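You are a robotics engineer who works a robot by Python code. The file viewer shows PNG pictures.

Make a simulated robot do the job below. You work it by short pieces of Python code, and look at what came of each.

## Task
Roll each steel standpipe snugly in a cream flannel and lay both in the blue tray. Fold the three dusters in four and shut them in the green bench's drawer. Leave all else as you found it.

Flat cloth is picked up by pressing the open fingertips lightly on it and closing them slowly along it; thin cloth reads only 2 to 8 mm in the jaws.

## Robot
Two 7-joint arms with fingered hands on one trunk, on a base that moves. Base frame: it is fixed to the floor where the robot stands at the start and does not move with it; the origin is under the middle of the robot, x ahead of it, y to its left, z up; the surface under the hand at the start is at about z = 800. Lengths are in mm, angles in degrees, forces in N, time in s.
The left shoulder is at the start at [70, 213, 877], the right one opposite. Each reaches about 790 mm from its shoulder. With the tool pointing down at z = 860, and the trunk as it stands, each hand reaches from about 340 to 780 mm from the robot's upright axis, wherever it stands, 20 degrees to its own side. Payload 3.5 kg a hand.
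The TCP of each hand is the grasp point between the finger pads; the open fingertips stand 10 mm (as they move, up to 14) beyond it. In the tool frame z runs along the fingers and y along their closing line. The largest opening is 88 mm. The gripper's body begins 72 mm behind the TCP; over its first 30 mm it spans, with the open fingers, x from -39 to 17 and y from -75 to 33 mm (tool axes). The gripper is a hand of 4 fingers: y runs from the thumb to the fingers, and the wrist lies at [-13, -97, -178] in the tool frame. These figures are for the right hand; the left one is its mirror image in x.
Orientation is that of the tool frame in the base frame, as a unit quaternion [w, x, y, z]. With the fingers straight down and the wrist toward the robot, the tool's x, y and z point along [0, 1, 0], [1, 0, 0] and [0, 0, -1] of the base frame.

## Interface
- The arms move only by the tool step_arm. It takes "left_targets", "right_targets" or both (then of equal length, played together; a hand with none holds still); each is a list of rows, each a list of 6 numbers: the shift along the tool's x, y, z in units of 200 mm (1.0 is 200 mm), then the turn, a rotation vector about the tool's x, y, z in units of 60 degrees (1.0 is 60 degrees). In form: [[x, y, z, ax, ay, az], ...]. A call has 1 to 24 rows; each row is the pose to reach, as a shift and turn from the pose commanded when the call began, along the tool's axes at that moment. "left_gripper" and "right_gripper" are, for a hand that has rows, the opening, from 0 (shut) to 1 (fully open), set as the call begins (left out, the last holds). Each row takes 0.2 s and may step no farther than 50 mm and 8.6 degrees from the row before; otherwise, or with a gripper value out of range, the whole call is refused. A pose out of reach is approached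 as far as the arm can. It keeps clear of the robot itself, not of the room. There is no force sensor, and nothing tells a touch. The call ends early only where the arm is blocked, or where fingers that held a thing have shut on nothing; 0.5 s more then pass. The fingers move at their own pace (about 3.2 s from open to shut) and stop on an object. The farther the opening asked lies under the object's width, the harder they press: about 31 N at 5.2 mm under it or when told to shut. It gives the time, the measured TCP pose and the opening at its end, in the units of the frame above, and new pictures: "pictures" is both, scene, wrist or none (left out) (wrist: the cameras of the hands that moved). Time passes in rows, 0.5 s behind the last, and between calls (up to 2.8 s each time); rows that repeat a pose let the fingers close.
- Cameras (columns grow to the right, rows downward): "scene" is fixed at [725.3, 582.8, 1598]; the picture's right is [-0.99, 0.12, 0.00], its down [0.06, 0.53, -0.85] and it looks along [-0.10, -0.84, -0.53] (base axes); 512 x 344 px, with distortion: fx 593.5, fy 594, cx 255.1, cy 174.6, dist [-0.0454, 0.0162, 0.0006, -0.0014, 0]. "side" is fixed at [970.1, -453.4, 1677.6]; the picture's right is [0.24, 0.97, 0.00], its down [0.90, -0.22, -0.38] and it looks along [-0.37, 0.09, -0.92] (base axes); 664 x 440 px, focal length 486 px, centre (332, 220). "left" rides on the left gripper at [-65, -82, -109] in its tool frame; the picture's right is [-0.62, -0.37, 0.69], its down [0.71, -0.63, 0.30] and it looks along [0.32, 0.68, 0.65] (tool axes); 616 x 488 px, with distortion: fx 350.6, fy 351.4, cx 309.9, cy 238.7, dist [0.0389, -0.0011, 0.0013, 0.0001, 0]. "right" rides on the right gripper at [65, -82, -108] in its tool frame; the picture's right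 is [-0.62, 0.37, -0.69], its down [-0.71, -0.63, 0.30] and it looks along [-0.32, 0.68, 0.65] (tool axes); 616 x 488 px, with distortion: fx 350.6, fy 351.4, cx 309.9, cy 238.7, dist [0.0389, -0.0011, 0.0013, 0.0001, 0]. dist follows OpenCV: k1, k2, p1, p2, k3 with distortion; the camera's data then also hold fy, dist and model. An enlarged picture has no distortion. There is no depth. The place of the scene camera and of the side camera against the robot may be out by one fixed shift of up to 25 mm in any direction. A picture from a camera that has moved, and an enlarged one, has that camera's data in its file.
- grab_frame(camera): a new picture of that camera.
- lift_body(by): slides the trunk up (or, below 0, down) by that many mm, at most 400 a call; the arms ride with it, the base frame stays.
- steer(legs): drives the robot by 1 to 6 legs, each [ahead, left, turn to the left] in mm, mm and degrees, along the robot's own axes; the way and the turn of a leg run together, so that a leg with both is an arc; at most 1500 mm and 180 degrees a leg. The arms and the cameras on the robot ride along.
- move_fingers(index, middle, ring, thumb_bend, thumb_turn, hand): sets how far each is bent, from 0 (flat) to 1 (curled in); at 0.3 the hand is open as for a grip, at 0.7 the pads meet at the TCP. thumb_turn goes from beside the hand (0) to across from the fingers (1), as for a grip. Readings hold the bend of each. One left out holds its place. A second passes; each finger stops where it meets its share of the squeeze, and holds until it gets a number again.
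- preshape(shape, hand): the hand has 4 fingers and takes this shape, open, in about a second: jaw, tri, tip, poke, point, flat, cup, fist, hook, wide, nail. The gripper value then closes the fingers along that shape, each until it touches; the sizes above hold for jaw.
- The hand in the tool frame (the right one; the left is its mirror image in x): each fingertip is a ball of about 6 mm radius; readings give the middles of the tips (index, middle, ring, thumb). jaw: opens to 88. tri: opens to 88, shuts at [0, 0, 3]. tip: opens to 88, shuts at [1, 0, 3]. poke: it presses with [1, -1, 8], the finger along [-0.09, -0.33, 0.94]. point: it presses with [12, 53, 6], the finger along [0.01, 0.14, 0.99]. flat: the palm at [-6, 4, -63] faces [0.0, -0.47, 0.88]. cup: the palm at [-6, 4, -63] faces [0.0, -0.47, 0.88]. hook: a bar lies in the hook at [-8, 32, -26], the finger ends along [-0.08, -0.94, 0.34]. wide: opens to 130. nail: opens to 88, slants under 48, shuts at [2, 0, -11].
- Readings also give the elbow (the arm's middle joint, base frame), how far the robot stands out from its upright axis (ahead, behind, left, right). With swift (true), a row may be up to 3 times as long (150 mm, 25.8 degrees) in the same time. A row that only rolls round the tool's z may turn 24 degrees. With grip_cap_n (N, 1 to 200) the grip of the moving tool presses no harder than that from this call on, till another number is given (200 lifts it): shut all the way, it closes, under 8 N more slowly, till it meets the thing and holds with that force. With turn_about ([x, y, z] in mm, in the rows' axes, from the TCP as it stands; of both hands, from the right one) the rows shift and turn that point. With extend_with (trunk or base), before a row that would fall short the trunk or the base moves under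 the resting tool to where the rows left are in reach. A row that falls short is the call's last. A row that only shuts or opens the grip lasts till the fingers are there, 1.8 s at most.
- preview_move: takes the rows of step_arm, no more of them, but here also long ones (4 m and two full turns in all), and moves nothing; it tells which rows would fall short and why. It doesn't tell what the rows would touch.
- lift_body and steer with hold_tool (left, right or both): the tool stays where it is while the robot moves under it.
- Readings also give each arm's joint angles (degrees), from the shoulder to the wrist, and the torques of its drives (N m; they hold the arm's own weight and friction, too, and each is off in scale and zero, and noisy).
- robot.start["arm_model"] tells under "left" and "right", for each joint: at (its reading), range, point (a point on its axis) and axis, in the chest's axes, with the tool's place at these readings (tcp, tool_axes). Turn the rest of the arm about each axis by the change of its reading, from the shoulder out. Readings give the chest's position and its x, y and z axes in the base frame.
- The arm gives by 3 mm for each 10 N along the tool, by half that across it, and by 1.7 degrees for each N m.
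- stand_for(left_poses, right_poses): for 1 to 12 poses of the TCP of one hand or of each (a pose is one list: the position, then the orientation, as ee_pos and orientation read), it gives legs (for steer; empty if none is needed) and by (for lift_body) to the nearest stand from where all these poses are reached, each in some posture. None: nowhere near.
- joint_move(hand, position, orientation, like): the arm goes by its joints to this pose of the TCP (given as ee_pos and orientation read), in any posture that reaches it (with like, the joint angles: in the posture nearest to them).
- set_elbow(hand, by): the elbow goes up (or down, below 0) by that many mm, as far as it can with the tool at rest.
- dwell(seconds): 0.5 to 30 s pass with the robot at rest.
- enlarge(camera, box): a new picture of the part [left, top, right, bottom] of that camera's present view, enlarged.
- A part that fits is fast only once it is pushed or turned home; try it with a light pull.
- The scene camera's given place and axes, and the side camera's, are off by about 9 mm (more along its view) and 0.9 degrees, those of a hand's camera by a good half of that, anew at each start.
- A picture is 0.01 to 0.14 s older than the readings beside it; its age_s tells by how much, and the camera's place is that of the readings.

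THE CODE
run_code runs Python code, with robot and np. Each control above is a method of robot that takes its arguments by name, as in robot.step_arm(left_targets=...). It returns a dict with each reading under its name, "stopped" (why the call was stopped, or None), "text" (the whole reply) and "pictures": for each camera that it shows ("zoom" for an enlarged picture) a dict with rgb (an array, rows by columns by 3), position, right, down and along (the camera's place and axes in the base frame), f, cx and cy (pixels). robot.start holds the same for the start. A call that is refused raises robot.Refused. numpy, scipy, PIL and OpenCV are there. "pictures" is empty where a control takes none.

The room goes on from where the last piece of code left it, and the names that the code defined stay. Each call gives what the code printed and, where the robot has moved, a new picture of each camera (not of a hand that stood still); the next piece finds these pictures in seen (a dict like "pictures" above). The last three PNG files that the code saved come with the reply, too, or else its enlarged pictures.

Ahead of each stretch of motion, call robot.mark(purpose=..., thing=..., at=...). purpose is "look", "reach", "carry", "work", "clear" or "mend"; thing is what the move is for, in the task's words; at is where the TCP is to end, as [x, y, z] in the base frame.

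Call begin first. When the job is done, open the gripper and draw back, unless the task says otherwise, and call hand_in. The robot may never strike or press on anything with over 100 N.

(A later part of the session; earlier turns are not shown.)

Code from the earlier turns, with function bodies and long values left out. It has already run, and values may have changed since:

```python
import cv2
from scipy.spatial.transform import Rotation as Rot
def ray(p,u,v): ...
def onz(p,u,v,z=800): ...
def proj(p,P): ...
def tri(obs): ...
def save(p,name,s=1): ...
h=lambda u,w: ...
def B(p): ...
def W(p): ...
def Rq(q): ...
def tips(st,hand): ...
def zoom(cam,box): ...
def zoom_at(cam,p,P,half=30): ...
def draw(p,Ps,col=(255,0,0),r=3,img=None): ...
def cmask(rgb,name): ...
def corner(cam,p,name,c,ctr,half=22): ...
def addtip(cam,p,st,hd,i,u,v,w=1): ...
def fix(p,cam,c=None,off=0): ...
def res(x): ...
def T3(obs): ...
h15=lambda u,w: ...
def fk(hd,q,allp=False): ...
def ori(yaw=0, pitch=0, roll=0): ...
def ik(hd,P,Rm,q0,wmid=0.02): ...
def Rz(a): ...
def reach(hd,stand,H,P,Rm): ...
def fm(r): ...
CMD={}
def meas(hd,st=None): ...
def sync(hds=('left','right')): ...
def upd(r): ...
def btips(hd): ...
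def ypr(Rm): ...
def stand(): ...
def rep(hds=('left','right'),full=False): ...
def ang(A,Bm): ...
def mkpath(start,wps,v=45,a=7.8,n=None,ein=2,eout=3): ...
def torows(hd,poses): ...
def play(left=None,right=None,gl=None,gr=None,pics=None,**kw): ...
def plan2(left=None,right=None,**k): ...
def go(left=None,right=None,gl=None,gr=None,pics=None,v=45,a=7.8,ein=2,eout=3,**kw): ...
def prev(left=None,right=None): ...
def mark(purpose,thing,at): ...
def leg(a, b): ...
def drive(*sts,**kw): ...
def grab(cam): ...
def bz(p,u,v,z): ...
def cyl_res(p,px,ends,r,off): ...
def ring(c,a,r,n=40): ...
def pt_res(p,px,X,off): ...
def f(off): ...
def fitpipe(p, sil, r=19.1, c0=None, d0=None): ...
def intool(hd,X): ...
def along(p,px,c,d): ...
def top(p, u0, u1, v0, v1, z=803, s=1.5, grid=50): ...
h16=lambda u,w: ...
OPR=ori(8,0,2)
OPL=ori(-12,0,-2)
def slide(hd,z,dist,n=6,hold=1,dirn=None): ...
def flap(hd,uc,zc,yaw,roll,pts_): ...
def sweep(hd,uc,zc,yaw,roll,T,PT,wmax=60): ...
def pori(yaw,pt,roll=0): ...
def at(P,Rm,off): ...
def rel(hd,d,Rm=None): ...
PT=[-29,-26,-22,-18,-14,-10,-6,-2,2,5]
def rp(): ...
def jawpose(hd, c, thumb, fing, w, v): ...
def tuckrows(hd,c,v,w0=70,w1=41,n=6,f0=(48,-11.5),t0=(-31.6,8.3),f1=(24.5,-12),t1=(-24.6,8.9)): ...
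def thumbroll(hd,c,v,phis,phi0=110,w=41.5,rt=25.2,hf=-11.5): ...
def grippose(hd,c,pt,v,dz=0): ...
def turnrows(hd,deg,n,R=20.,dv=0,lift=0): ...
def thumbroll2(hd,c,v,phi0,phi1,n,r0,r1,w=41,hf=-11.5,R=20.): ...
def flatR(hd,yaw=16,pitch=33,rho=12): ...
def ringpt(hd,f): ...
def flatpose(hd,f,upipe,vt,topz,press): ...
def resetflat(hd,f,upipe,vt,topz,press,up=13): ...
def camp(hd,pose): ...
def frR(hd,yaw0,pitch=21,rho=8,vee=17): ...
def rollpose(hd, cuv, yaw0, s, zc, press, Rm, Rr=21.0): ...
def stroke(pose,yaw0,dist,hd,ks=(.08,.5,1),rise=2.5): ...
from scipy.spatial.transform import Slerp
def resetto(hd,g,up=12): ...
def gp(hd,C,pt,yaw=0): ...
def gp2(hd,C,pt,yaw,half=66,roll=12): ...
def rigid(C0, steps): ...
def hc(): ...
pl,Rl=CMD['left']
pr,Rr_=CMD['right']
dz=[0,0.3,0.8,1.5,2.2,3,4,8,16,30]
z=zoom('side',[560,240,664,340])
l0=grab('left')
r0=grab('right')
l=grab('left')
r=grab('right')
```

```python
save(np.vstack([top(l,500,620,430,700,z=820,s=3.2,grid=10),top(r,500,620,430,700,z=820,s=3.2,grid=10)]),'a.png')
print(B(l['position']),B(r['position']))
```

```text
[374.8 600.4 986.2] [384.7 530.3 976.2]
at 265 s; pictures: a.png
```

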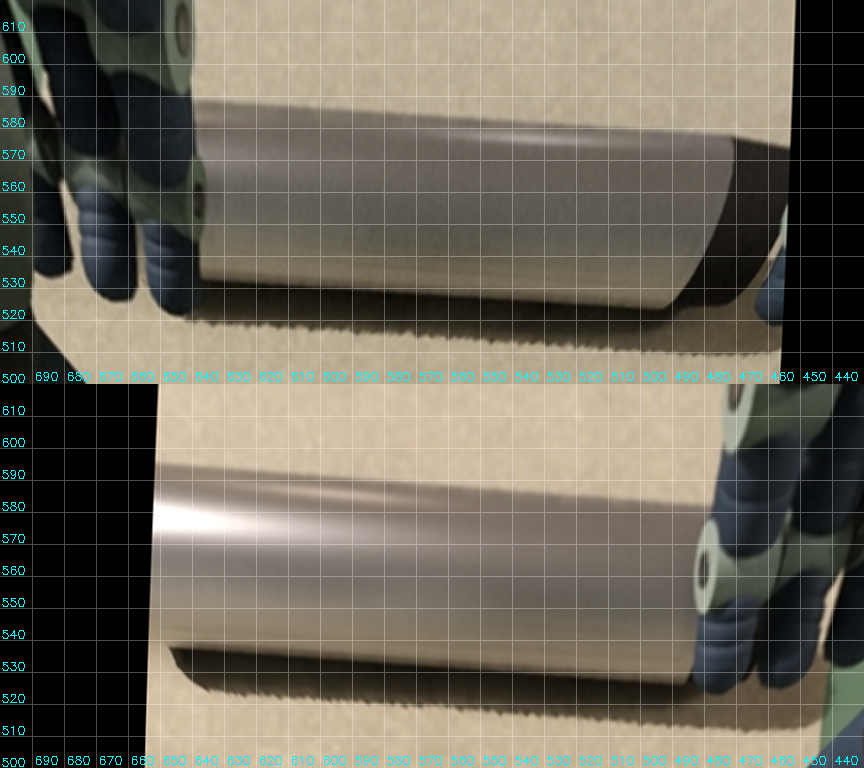

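```python
PL=np.array([478.,641,807.2]);PR=np.array([475.5,485,807.2])
mark('reach','the second cream flannel',PR)
go([(PL+[0,0,14],OPL),(PL,OPL)],[(PR+[0,0,14],OPR),(PR,OPR)],v=16)
rep(full=True)
```

```text
t 266.5 stand [ 72.8 564.9  -0.2] H 1198.7
  left [477.8 640.8 808.9] ypr [-12.1  -0.   -2.4] err [-0.2 -0.2  1.7] w 25.8 q [81, 32, 63, 121, 46, 57, -29]
    tips [[-4.9, 19.0, 3.2], [8.3, 19.3, 2.8], [22.9, 19.1, 1.6], [-0.2, -20.2, 3.1]] z [805.9 805.8 806.3 805.8] bend [0.58, 0.58, 0.58, 0.58, 1.0] tq [10.53, 0.93, 4.47, 1.02, -0.28, -0.12, 0.0]
  right [475.  485.4 810.6] ypr [8.1 0.2 2.1] err [-0.5  0.4  3.4] w 25.6 q [109, -8, 22, 122, 26, 48, 16]
    tips [[4.9, 18.9, 3.1], [-9.7, 18.8, 3.0], [-23.1, 18.1, -0.2], [-0.5, -18.8, 2.6]] z [807.7 807.3 810.  807.9] bend [0.58, 0.59, 0.58, 0.58, 1.0] tq [9.04, 1.56, 1.25, 0.67, -0.05, -0.24, -0.06]
at 267 s; pictures: scene, right, left, side
```

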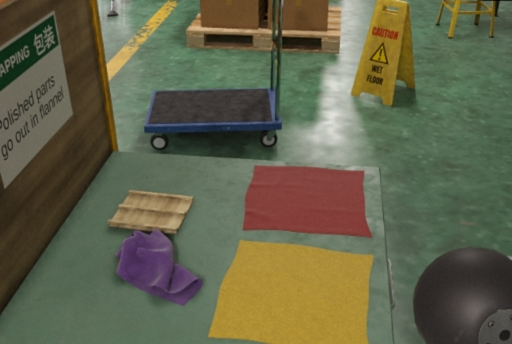

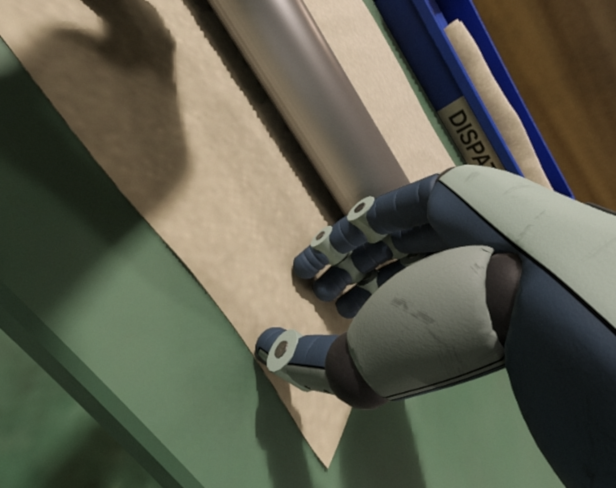

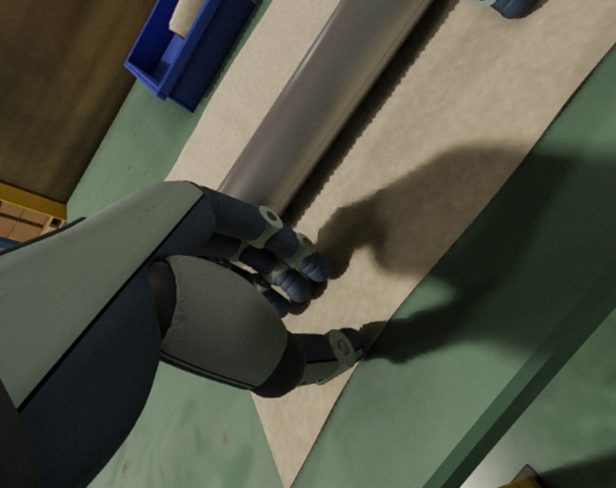

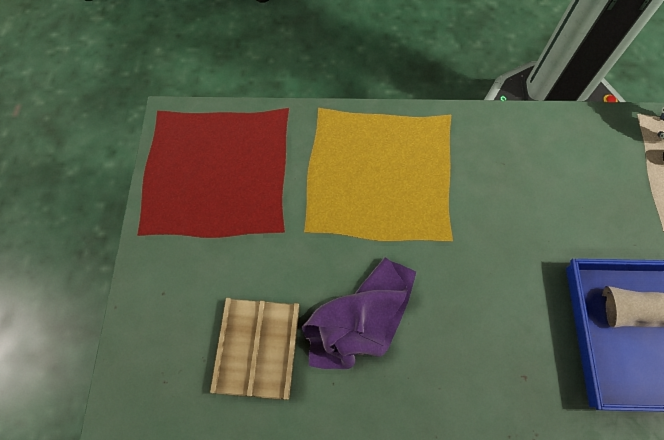

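```python
mark('work','roll the second standpipe in the cream flannel',[625,485,830])
play(slide('left',806.2,13,n=5,hold=2),slide('right',807.8,13,n=5,hold=2),gl=0,gr=0,grip_cap_n=22)
rep(full=True)
go([rel('left',[-1,0,22])],[rel('right',[-1,0,22])],v=10)
rep(full=True)
```

```text
t 268.4 stand [ 72.8 564.9  -0.2] H 1198.5
  left [490.7 638.  809.2] ypr [-12.1   0.2  -2.4] err [-0.  -0.3  3. ] w 0.0 q [81, 31, 64, 119, 44, 55, -30]
    tips [[-4.9, -2.4, 1.9], [9.1, 2.8, 4.1], [23.6, -1.1, -0.6], [0.2, -5.7, 2.6]] z [807.5 804.7 808.8 806.6] bend [0.71, 0.71, 0.72, 0.7, 1.0] tq [9.21, 0.79, 3.45, 1.1, -0.17, -0.04, -0.05]
  right [488.1 486.9 811.2] ypr [8.  0.1 2.2] err [-0.3  0.1  3.4] w 0.0 q [110, -8, 22, 120, 24, 46, 13]
    tips [[6.7, 1.9, 4.4], [-9.7, 2.4, 3.1], [-23.6, -0.6, 1.3], [0.3, -8.2, 2.9]] z [807.1 807.7 809.  808.3] bend [0.7, 0.71, 0.72, 0.7, 1.0] tq [8.74, 1.18, 0.78, -0.15, 0.15, 0.13, -0.02]
t 270.2 stand [ 72.8 564.9  -0.2] H 1197.7
  left [489.3 638.3 828.3] ypr [-12.1  -0.1  -2.4] err [-0.4 -0.   0.1] w 0.0 q [83, 32, 66, 122, 52, 54, -24]
    tips [[-4.1, -3.2, 1.3], [11.0, 4.0, 4.5], [23.6, -1.1, -0.6], [1.8, 1.4, 0.6]] z [827.2 823.3 827.9 827.6] bend [0.72, 0.7, 0.72, 0.7, 1.0] tq [11.29, -0.44, 5.97, 1.49, -0.46, 0.48, 0.04]
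  right [487.3 487.  830.2] ypr [8.  0.1 2.2] err [-0.1  0.2  0.4] w 0.0 q [114, -7, 23, 124, 25, 45, 15]
    tips [[6.3, 1.5, 3.0], [-6.5, 2.6, 3.0], [-23.6, -0.6, 1.3], [-0.3, -7.4, 2.5]] z [827.4 827.  828.  827.7] bend [0.7, 0.71, 0.72, 0.7, 1.0] tq [10.36, 1.29, 1.62, -0.2, 0.07, 0.44, 0.03]
at 270 s; pictures: scene, right, left, side
```

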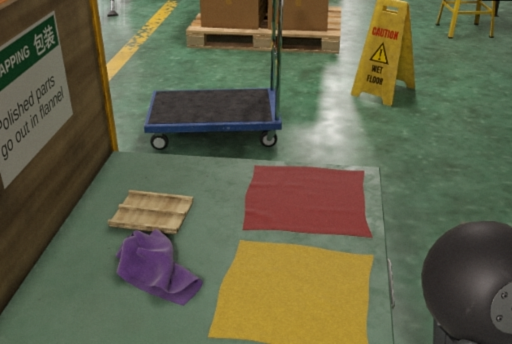

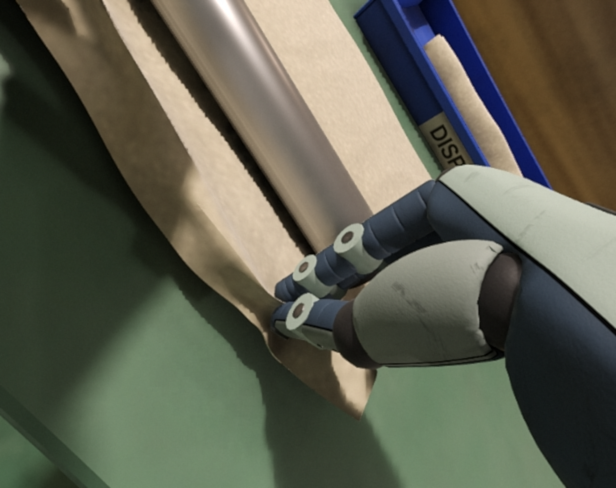

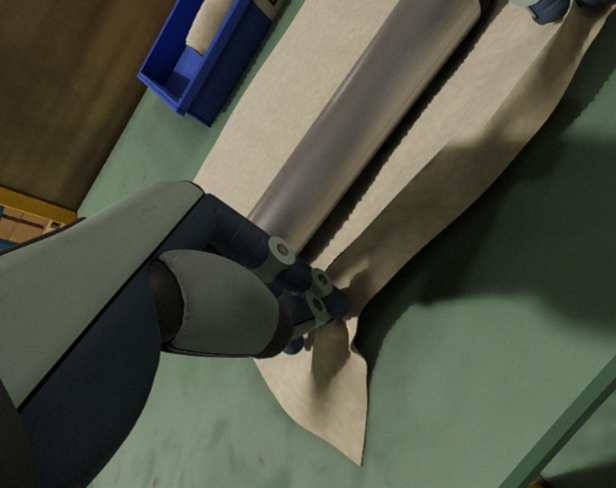

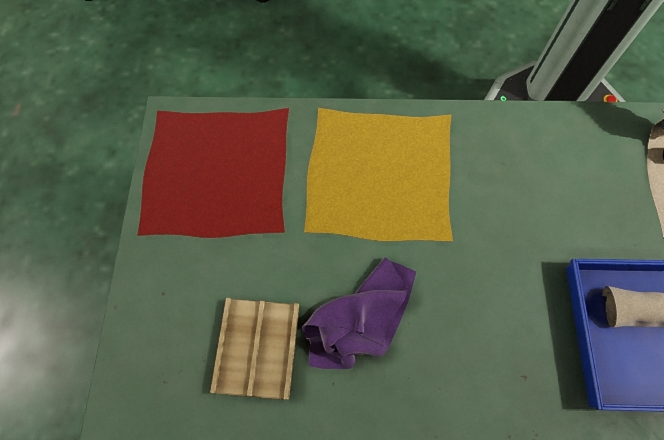

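```python
FP3=[(-52,28,-5),(-26,40,-11),(8,41,-17),(45,33,-23),(66,19,-28),(75,7,-30)]
Lw=flap('left',556,819,-12,-2,FP3);Rw=flap('right',558.5,820.5,8,2,FP3)
prev(Lw,Rw)
go(Lw,Rw,v=11,eout=4)
rep(full=True);print(btips('left'),btips('right'))
```

```text
every row is in reach
left fingertips at the last pose, as now bent (base frame): [[772.0, 451.0, 828.0], [783.0, 462.0, 821.0], [786.0, 475.0, 825.0], [779.0, 455.0, 826.0]]
right fingertips at the last pose, as now bent (base frame): [[743.0, 314.0, 826.0], [741.0, 302.0, 825.0], [737.0, 285.0, 826.0], [734.0, 309.0, 830.0]]
t 274.5 stand [ 72.8 564.9  -0.2] H 1199.4
  left [636.8 637.4 827.2] ypr [-13.9 -28.9  -8.9] err [ 0.6 -0.8  0.1] w 0.0 q [86, 8, 68, 48, 58, -14, -52]
    tips [[-4.9, -3.7, 0.5], [11.0, 4.0, 4.5], [23.6, -1.1, -0.6], [1.8, 1.4, 0.4]] z [829.2 819.9 825.  825.9] bend [0.72, 0.7, 0.72, 0.7, 1.0] tq [16.82, 0.5, 4.9, -1.24, -0.44, 0.06, 0.06]
  right [639.2 487.  828.7] ypr [  9.4 -29.6   6.5] err [ 0.5 -0.   0.2] w 0.0 q [101, -5, 19, 61, 14, -32, -8]
    tips [[6.3, 1.5, 3.0], [-6.5, 2.6, 3.0], [-23.6, -0.6, 1.3], [-0.3, -7.4, 2.5]] z [826.  824.2 825.5 830.2] bend [0.7, 0.71, 0.72, 0.7, 1.0] tq [15.7, 1.0, 1.63, -3.9, -0.18, 0.23, 0.04]
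[[632.6 633.4 829.2]
 [639.8 647.2 819.9]
 [640.1 660.7 825. ]
 [638.1 638.9 825.9]] [[638.3 493.6 826. ]
 [640.6 481.1 824.2]
 [640.5 463.6 825.5]
 [631.6 485.8 830.2]]
at 275 s; pictures: scene, right, left, side
```

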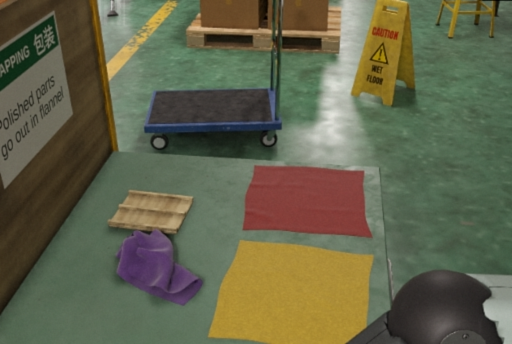

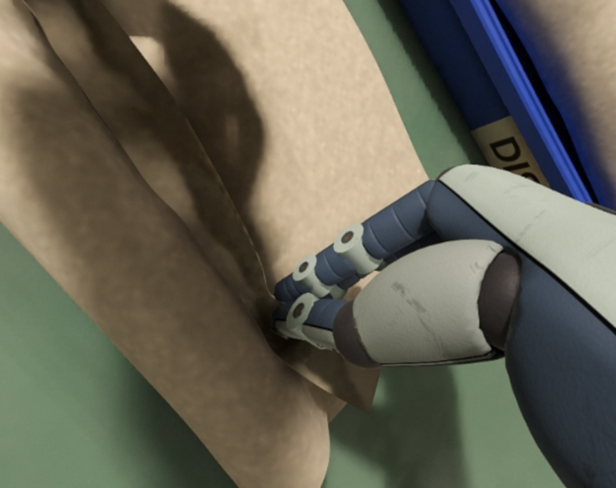

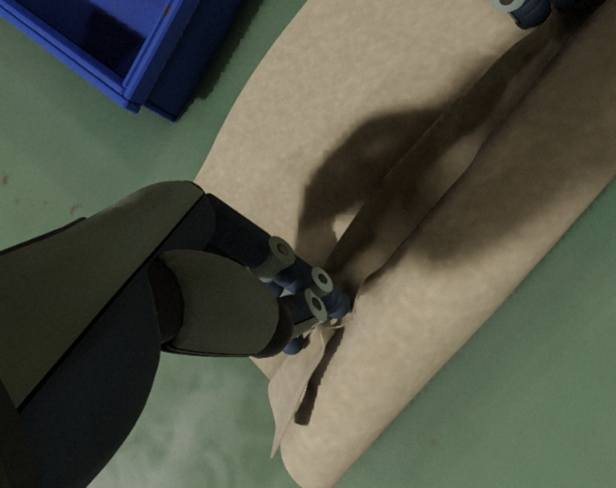

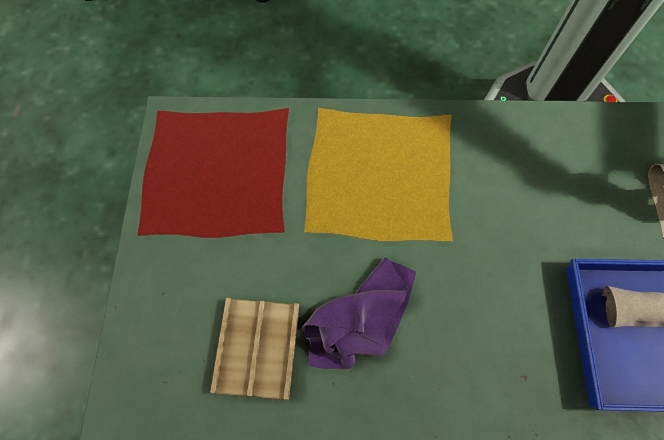

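```python
l=grab('left');r=grab('right')
save(np.vstack([top(l,540,700,420,720,z=821,s=2.8,grid=20),top(r,540,700,420,720,z=821,s=2.8,grid=20)]),'a.png')
print(B(l['position']),B(r['position']))
z=zoom('side',[620,145,664,245]);save(z,'c.png',1.3)
```

```text
[610.9 594.9 973.2] [616.7 533.7 960.6]
at 275 s; pictures: a.png, c.png
```

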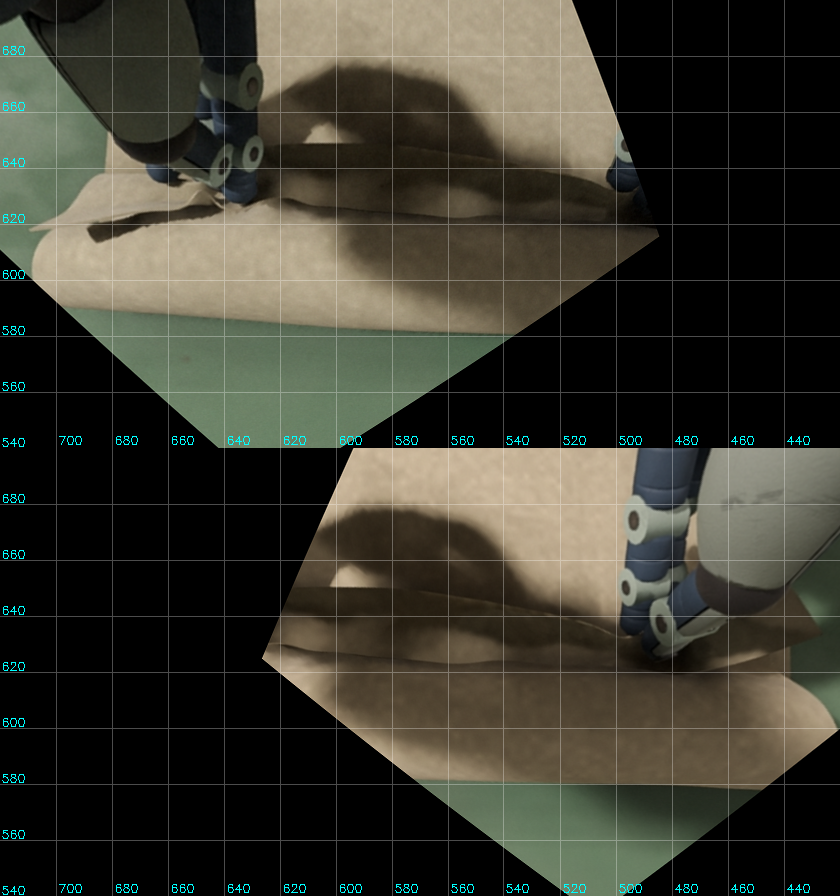

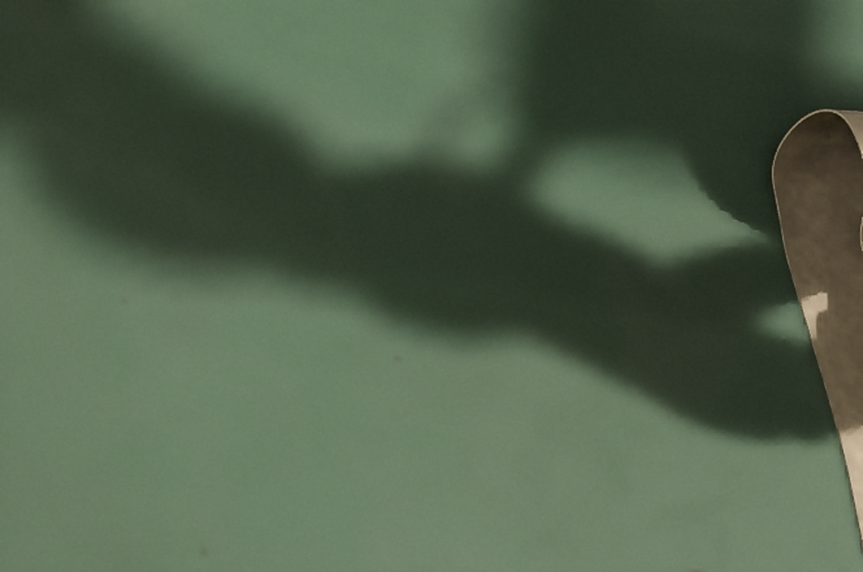

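```python
tl=btips('left')[3];tr=btips('right')[3]
# thumb start as the sweep reckons it
def thumb0(hd): 
    p,Rm=CMD[hd];return p+Rm@np.array([0,-6.5-2.75,2.8])
tl=thumb0('left');tr=thumb0('right');print(tl,tr)
T_=[(0,0),(1,-1),(3,-3),(6,-5),(10,-6),(15,-5),(19,0),(22,11),(20,24),(12,34)]
Lw=sweep('left',tl[0],tl[2],-12,-2,T_,PT);Rw=sweep('right',tr[0],tr[2],8,2,T_,PT)
mark('clear','the second cream flannel',Rw[-1][0])
play(Lw,Rw,gl=74,gr=74)
C=np.array([604,561,812.5])
gR=gp2('right',C,6,-2);gL=gp2('left',C+[0,0,-1],6,-2)
mark('reach','the second standpipe under the flannel',gR[0])
go([(gL[0]+[20,0,56],gL[1]),(gL[0]+[0,0,50],gL[1])],[(gR[0]+[20,0,56],gR[1]),(gR[0]+[0,0,50],gR[1])],v=25,ein=0)
rep(full=True)
l=grab('left');r=grab('right')
save(np.vstack([top(l,540,700,420,720,z=821,s=2.8,grid=20),top(r,540,700,420,720,z=821,s=2.8,grid=20)]),'a.png')
z=zoom('side',[620,145,664,245]);save(z,'c.png',1.3)
```

```text
[626.9 640.1 829.2] [629.4 485.8 830.7]
t 278.8 stand [ 72.8 564.9  -0.2] H 1198.9
  left [604.9 623.7 866.2] ypr [ -5.9   5.8 -11.6] err [-0.6 -0.   0.7] w 75.8 q [86, 34, 70, 105, 34, 41, -37]
    tips [[-4.9, 40.0, 5.2], [9.2, 42.0, 3.5], [22.5, 43.5, 0.7], [-0.4, -43.7, 3.7]] z [866.2 865.2 865.5 858.2] bend [0.36, 0.37, 0.36, 0.37, 0.98] tq [13.58, 0.1, 7.11, 0.13, -0.85, 0.22, -0.02]
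  right [600.8 497.9 866.5] ypr [ 2.2  6.2 11.7] err [-0.4 -0.4 -0. ] w 74.5 q [115, 2, 21, 108, 11, 35, 3]
    tips [[5.1, 43.0, 2.7], [-9.6, 42.8, 2.8], [-23.0, 43.8, 0.0], [0.0, -44.0, 2.9]] z [869.5 866.4 866.6 859. ] bend [0.36, 0.36, 0.36, 0.36, 0.98] tq [12.53, 1.19, 2.3, -1.9, -0.16, 0.53, 0.04]
at 279 s; pictures: scene, right, left, side, a.png, c.png
```

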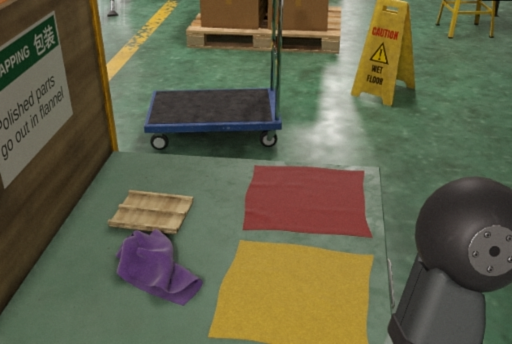

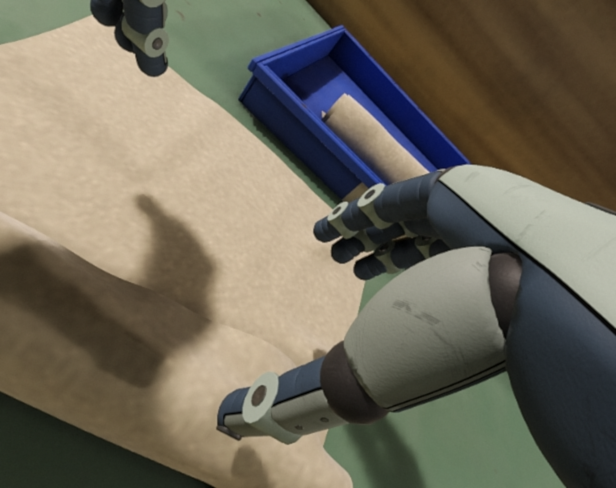

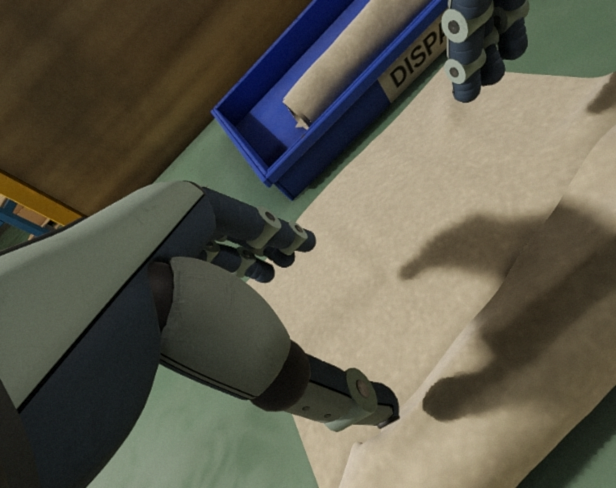

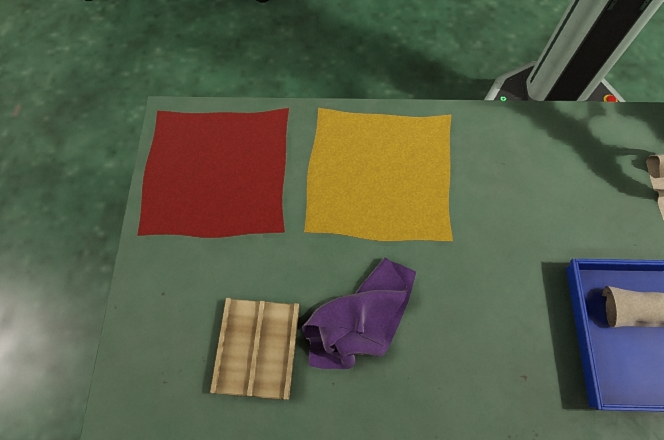

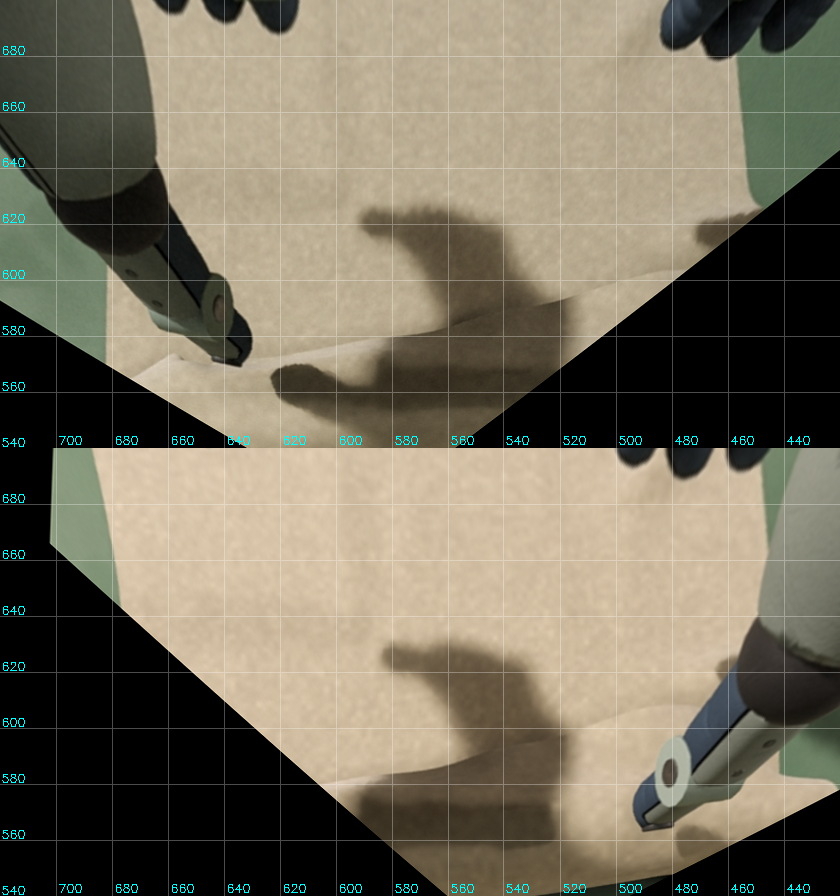

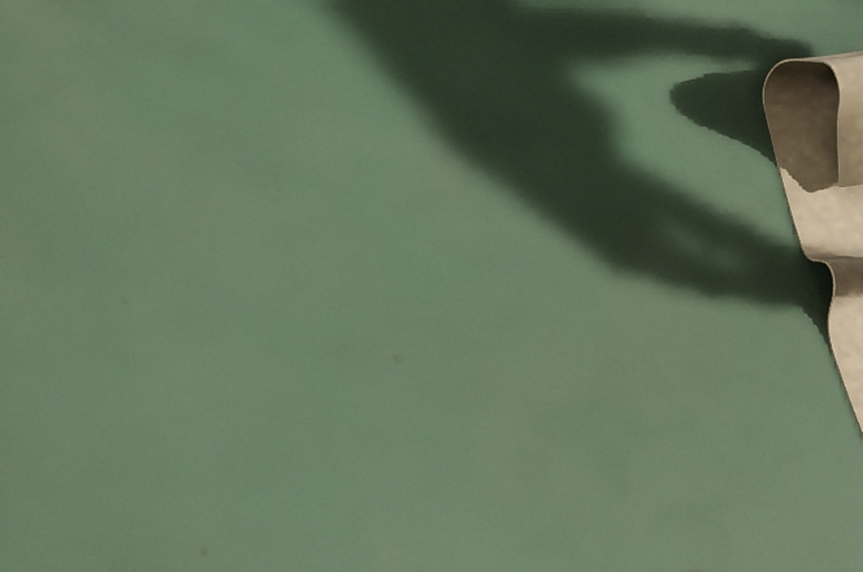

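```python
l=grab('left');r=grab('right')
def enh(im):
    lab=cv2.cvtColor(im,cv2.COLOR_RGB2LAB);lab[...,0]=cv2.createCLAHE(3,(4,4)).apply(lab[...,0]);return cv2.cvtColor(lab,cv2.COLOR_LAB2RGB)
save(np.vstack([enh(top(l,480,660,420,720,z=821,s=2.8,grid=20)),enh(top(r,480,660,420,720,z=821,s=2.8,grid=20))]),'a.png')
print(B(l['position']),B(r['position']))
save(np.hstack([enh(l['rgb']),enh(r['rgb'])]),'b.png')
z=fix(zoom('side',[620,135,664,235]),'side');save(top(z,500,760,400,480,z=804,s=3,grid=20),'c.png')
```

```text
[505.8 592.1 979.5] [510.6 533.9 969.8]
at 279 s; pictures: a.png, b.png, c.png
```

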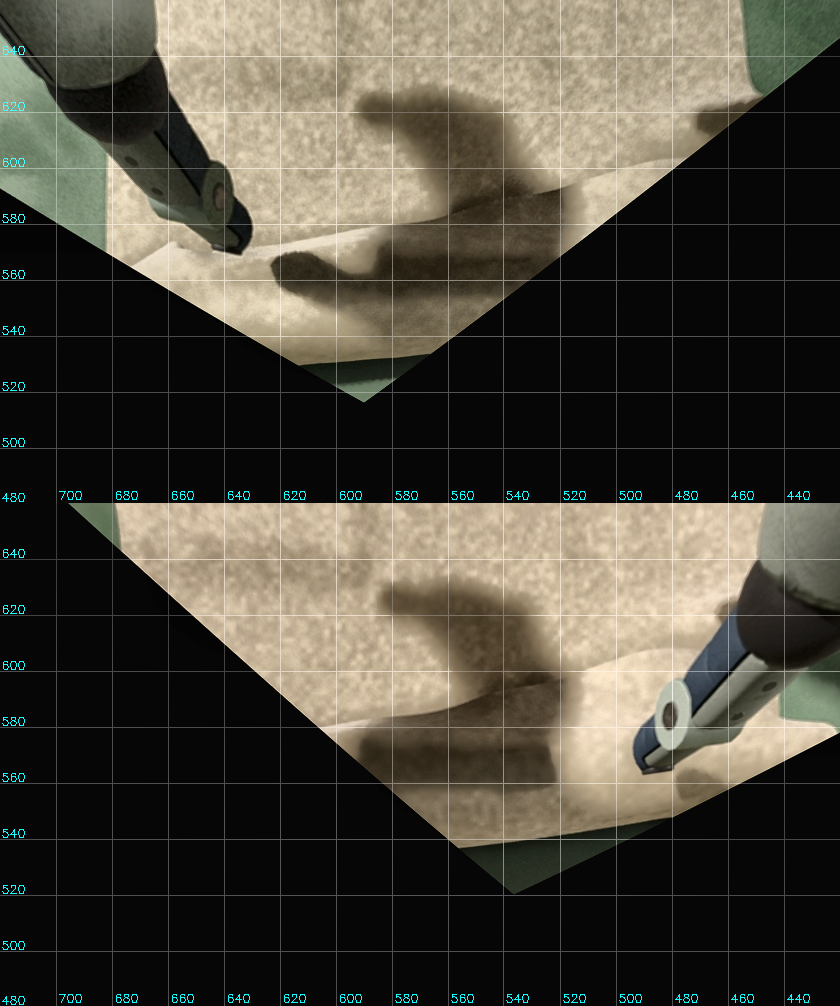

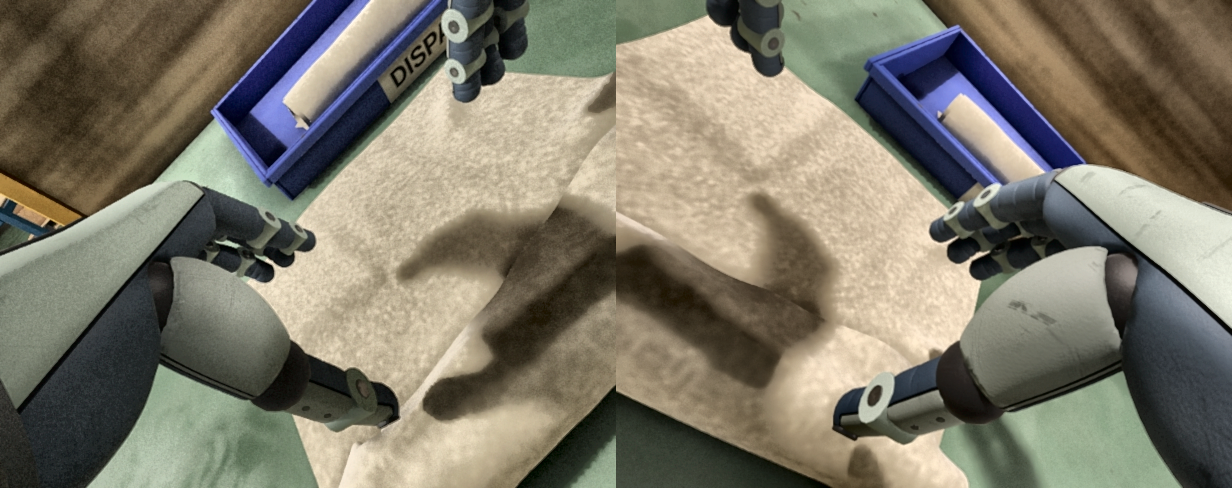

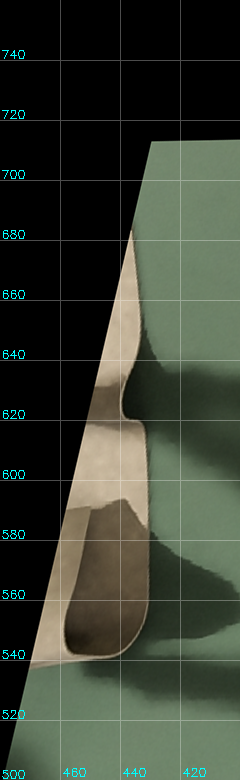

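```python
RL=frR('left',2,pitch=28,rho=9);RR=frR('right',2,pitch=28,rho=9)
gL=rollpose('left',(548,630),7,12,815,4,RL);gR=rollpose('right',(567,490),7,12,817,4,RR)
print(gL[0],gR[0],camp('left',gL),camp('right',gR))
mark('mend','the second standpipe under the flannel',gR[0])
go([(np.array([560,622,884.]),Slerp([0,1],Rot.from_matrix([CMD['left'][1],RL]))(.4).as_matrix())],[(np.array([570,502,884.]),Slerp([0,1],Rot.from_matrix([CMD['right'][1],RR]))(.4).as_matrix())],v=25)
upd(robot.preshape(shape='flat',hand='right'));upd(robot.preshape(shape='flat',hand='left'))
go([(gL[0]+[0,0,34],RL),(gL[0]+[0,0,16],RL)],[(gR[0]+[0,0,34],RR),(gR[0]+[0,0,16],RR)],v=25)
rep(full=True)
l=grab('left');r=grab('right')
save(np.vstack([enh(top(l,480,660,420,720,z=821,s=2.8,grid=20)),enh(top(r,480,660,420,720,z=821,s=2.8,grid=20))]),'a.png')
print(B(l['position']),B(r['position']))
z=fix(zoom('side',[620,135,664,235]),'side');save(top(z,500,760,400,480,z=804,s=3,grid=20),'c.png')
```

```text
[494.1 609.8 784.8] [511.6 507.1 786.9] [360.9 588.3 851.2] [377.2 519.4 853.2]
t 286.5 stand [ 72.8 564.9  -0.2] H 1198.5
  left [493.8 608.7 800.7] ypr [-10.4  27.4 -10.1] err [-0.3 -1.1 -0.1] w 0.0 q [52, 31, 51, 112, -74, 51, -130]
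    tips [[-9.2, 78.0, -17.0], [8.3, 88.9, -16.7], [28.0, 82.2, -19.7], [-33.7, 46.9, -38.5]] z [852.9 854.9 851.4 861.2] bend [0.01, 0.0, 0.0, 0.32, 0.0] tq [9.24, 1.55, 3.68, 3.28, -0.79, -0.7, 0.09]
  right [511.7 507.4 803.2] ypr [13.9 27.6 10.3] err [0.1 0.3 0.3] w 0.0 q [65, 31, 39, 111, -66, 50, -112]
    tips [[9.6, 81.6, -21.7], [-8.9, 89.2, -16.3], [-27.0, 82.1, -19.7], [33.8, 46.8, -38.9]] z [861.5 857.3 854.1 864.2] bend [0.0, 0.0, 0.0, 0.7, 0.0] tq [8.93, 0.96, 3.65, 2.34, -0.99, -0.23, 0.08]
[357.6 588.3 869.8] [385.3 519.6 866.3]
at 287 s; pictures: scene, right, left, side, a.png, c.png
```

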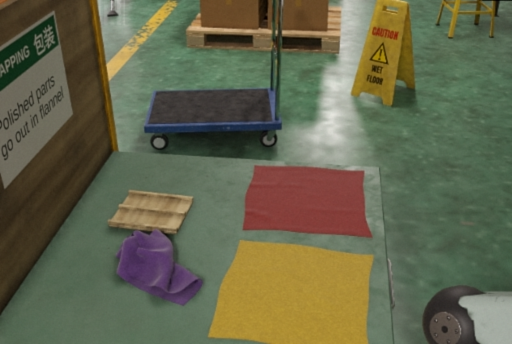

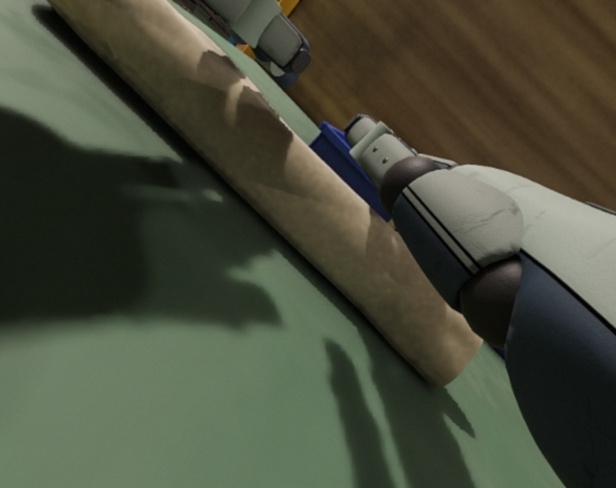

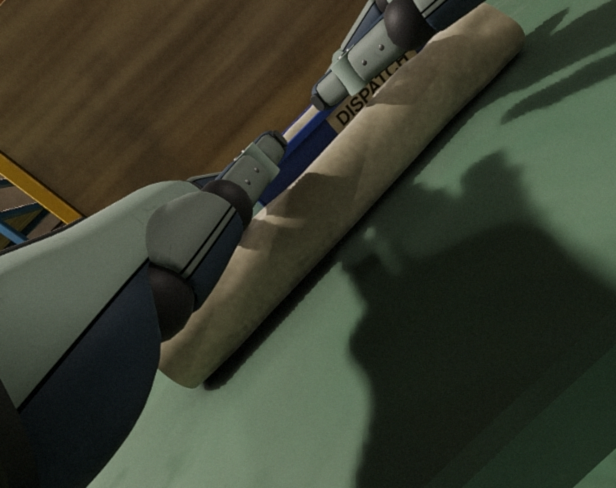

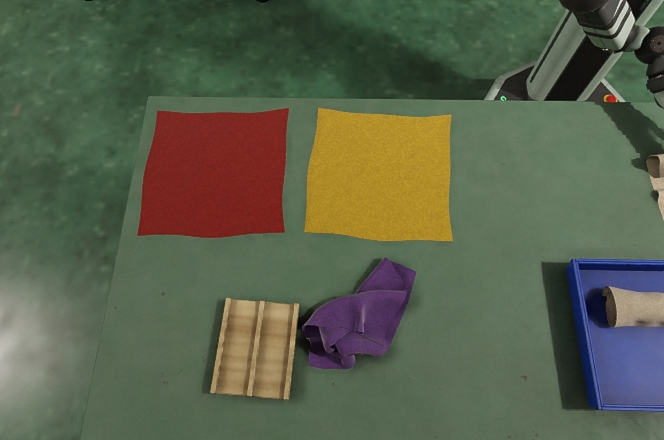

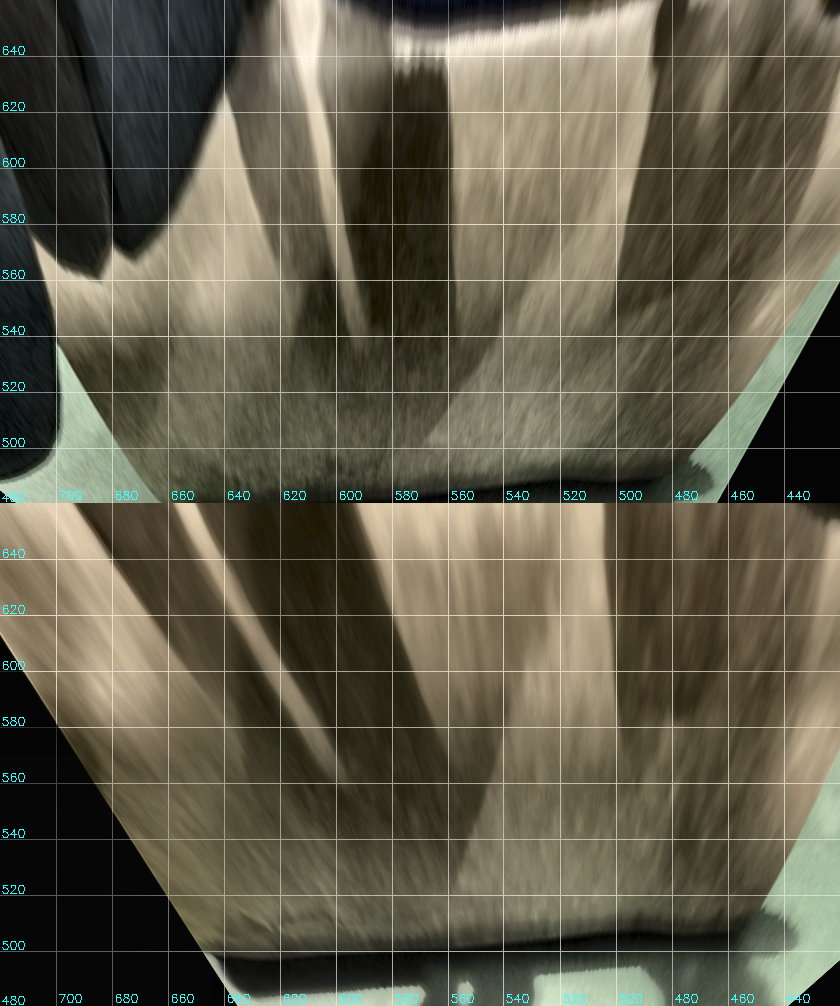

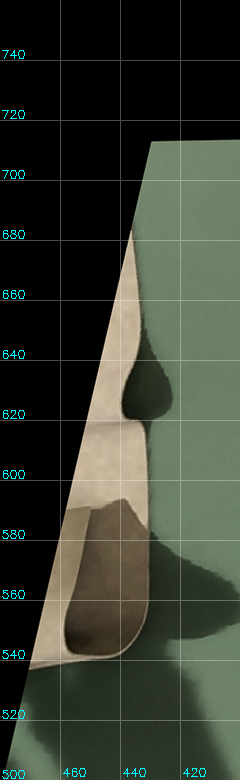

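```python
go([gL],[gR],v=7)
rep(full=True)
eL=(meas('left')[0]-CMD['left'][0])[2];eR=(meas('right')[0]-CMD['right'][0])[2]
dl=min(0,eL-3.0);dr=min(0,eR-3.0);print(dl,dr)
Lw=stroke((CMD['left'][0]+[0,0,dl],RL),3,41,'left',rise=1.0);Rw=stroke((CMD['right'][0]+[0,0,dr],RR),3,19,'right',rise=0.5)
mark('work','roll the second standpipe in the cream flannel',Rw[-1][0])
go(Lw,Rw,v=12)
rep(full=True)
z=fix(zoom('side',[620,135,664,235]),'side');save(top(z,500,760,400,480,z=804,s=3,grid=20),'c.png')
```

```text
t 288.0 stand [ 72.8 564.9  -0.2] H 1198.0
  left [494.6 608.6 785.4] ypr [-10.3  27.8 -10.2] err [ 0.5 -1.2  0.6] w 0.0 q [49, 31, 54, 108, -71, 48, -128]
    tips [[-9.9, 79.7, -19.1], [8.3, 88.9, -16.7], [28.0, 83.0, -20.7], [-33.7, 46.9, -38.5]] z [840.8 840.1 837.8 846.1] bend [0.0, 0.0, 0.0, 0.32, 0.0] tq [7.0, 1.11, 2.8, 3.12, -0.66, -0.23, 0.03]
  right [511.8 506.9 788. ] ypr [14.  27.8 10.3] err [ 0.2 -0.3  1.1] w 0.0 q [64, 30, 39, 107, -66, 49, -111]
    tips [[9.6, 81.6, -21.7], [-8.6, 89.1, -18.3], [-27.5, 84.3, -22.1], [33.8, 46.8, -38.9]] z [846.5 844.1 842.2 849. ] bend [0.0, 0.0, 0.0, 0.7, 0.0] tq [7.52, 0.81, 2.7, 2.42, -0.68, 0.0, 0.06]
-2.4227220379565324 -1.8553967801393583
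t 290.7 stand [ 72.8 564.9  -0.2] H 1198.0
  left [575.2 612.1 780.2] ypr [-10.2  28.  -10.3] err [-0.2 -1.9  3.6] w 0.0 q [57, 32, 59, 97, -45, 46, -103]
    tips [[-10.0, 82.3, -21.9], [8.3, 88.9, -16.7], [27.1, 80.8, -19.5], [-35.6, 47.9, -40.2]] z [839.4 835.1 830.8 843.2] bend [0.0, 0.0, 0.01, 0.33, 0.01] tq [8.55, 2.9, 3.52, 0.69, -0.2, 0.44, -0.05]
  right [549.2 508.3 785.7] ypr [14.1 27.9 10.1] err [-0.1 -0.8  3.3] w 0.0 q [67, 29, 41, 102, -53, 47, -99]
    tips [[9.6, 81.6, -21.7], [-8.6, 89.1, -18.3], [-28.0, 80.9, -19.0], [33.8, 46.8, -38.9]] z [844.3 842.  835.8 846.7] bend [0.0, 0.0, 0.01, 0.7, 0.0] tq [7.97, 1.6, 2.0, 2.22, -0.23, 0.11, 0.1]
at 291 s; pictures: scene, right, left, side, c.png
```

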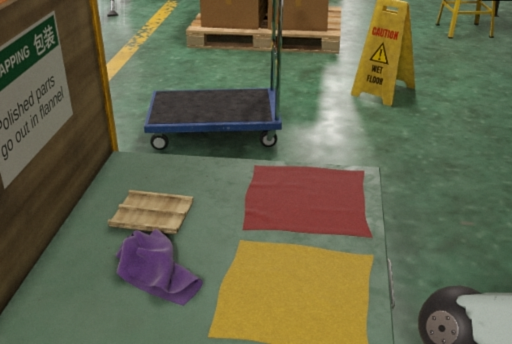

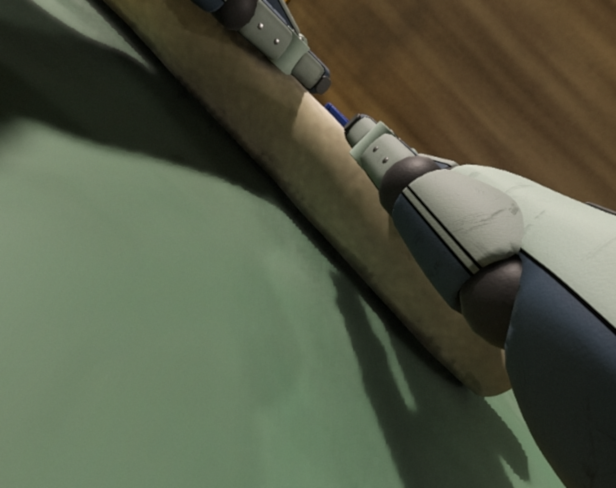

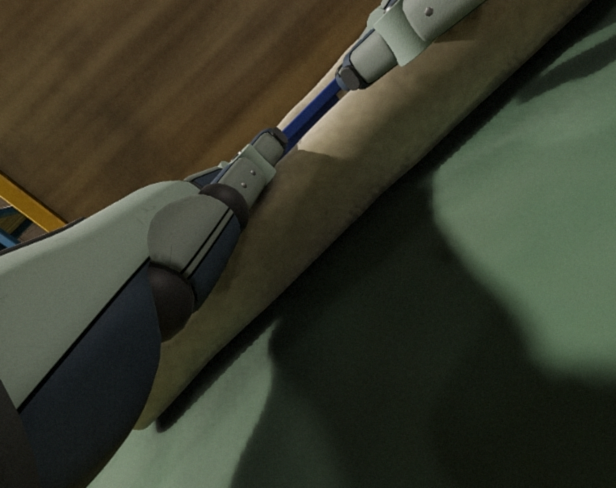

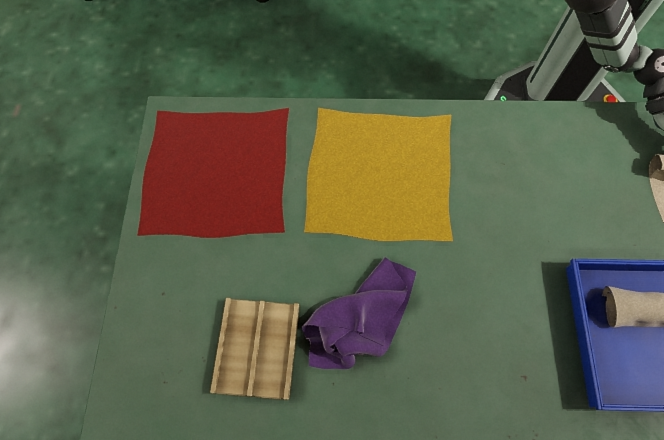

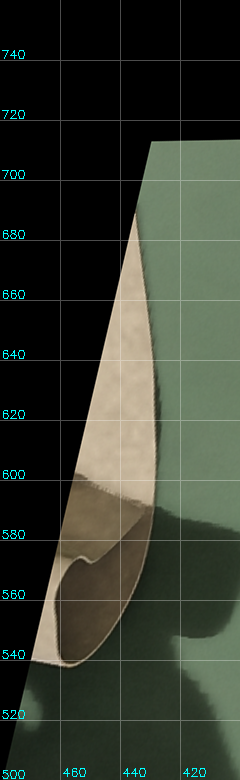

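```python
C=np.array([582,561,812.5])
gR=gp2('right',C,6,0);gL=gp2('left',C+[0,0,-1],6,0)
mark('reach','the second standpipe under the flannel',gR[0])
pl=meas('left')[0];pr=meas('right')[0]
go([(pl+[0,0,6],RL),(pl+[0,0,25],RL),(gL[0]+[0,0,68],gL[1])],[(pr+[0,0,6],RR),(pr+[0,0,25],RR),(gR[0]+[0,0,68],gR[1])],v=25,ein=3)
upd(robot.preshape(shape='jaw',hand='right'));upd(robot.preshape(shape='jaw',hand='left'))
rep()
l=grab('left');r=grab('right')
save(np.vstack([enh(top(l,510,780,420,720,z=821,s=2.2,grid=20)),enh(top(r,510,780,420,720,z=821,s=2.2,grid=20))]),'a.png')
print(B(l['position']),B(r['position']))
save(np.hstack([enh(l['rgb']),enh(r['rgb'])]),'b.png')
z=fix(zoom('side',[620,135,664,235]),'side');save(top(z,500,760,400,480,z=804,s=3,grid=20),'c.png')
```

```text
t 296.4 stand [ 72.8 564.9  -0.2] H 1198.5
  left [581.2 622.9 883.6] ypr [ -4.2   5.7 -11.7] err [-0.2 -0.9  0.1] w 82.1 q [64, 37, 102, 111, 54, 52, -44]
  right [581.1 498.1 883.8] ypr [ 3.8  5.9 11.8] err [-0.3 -0.2 -0.7] w 81.7 q [86, 36, 74, 112, 42, 45, -30]
[482.7 588.6 997. ] [490.3 531.5 987.5]
at 298 s; pictures: scene, right, left, side, a.png, b.png, c.png
```

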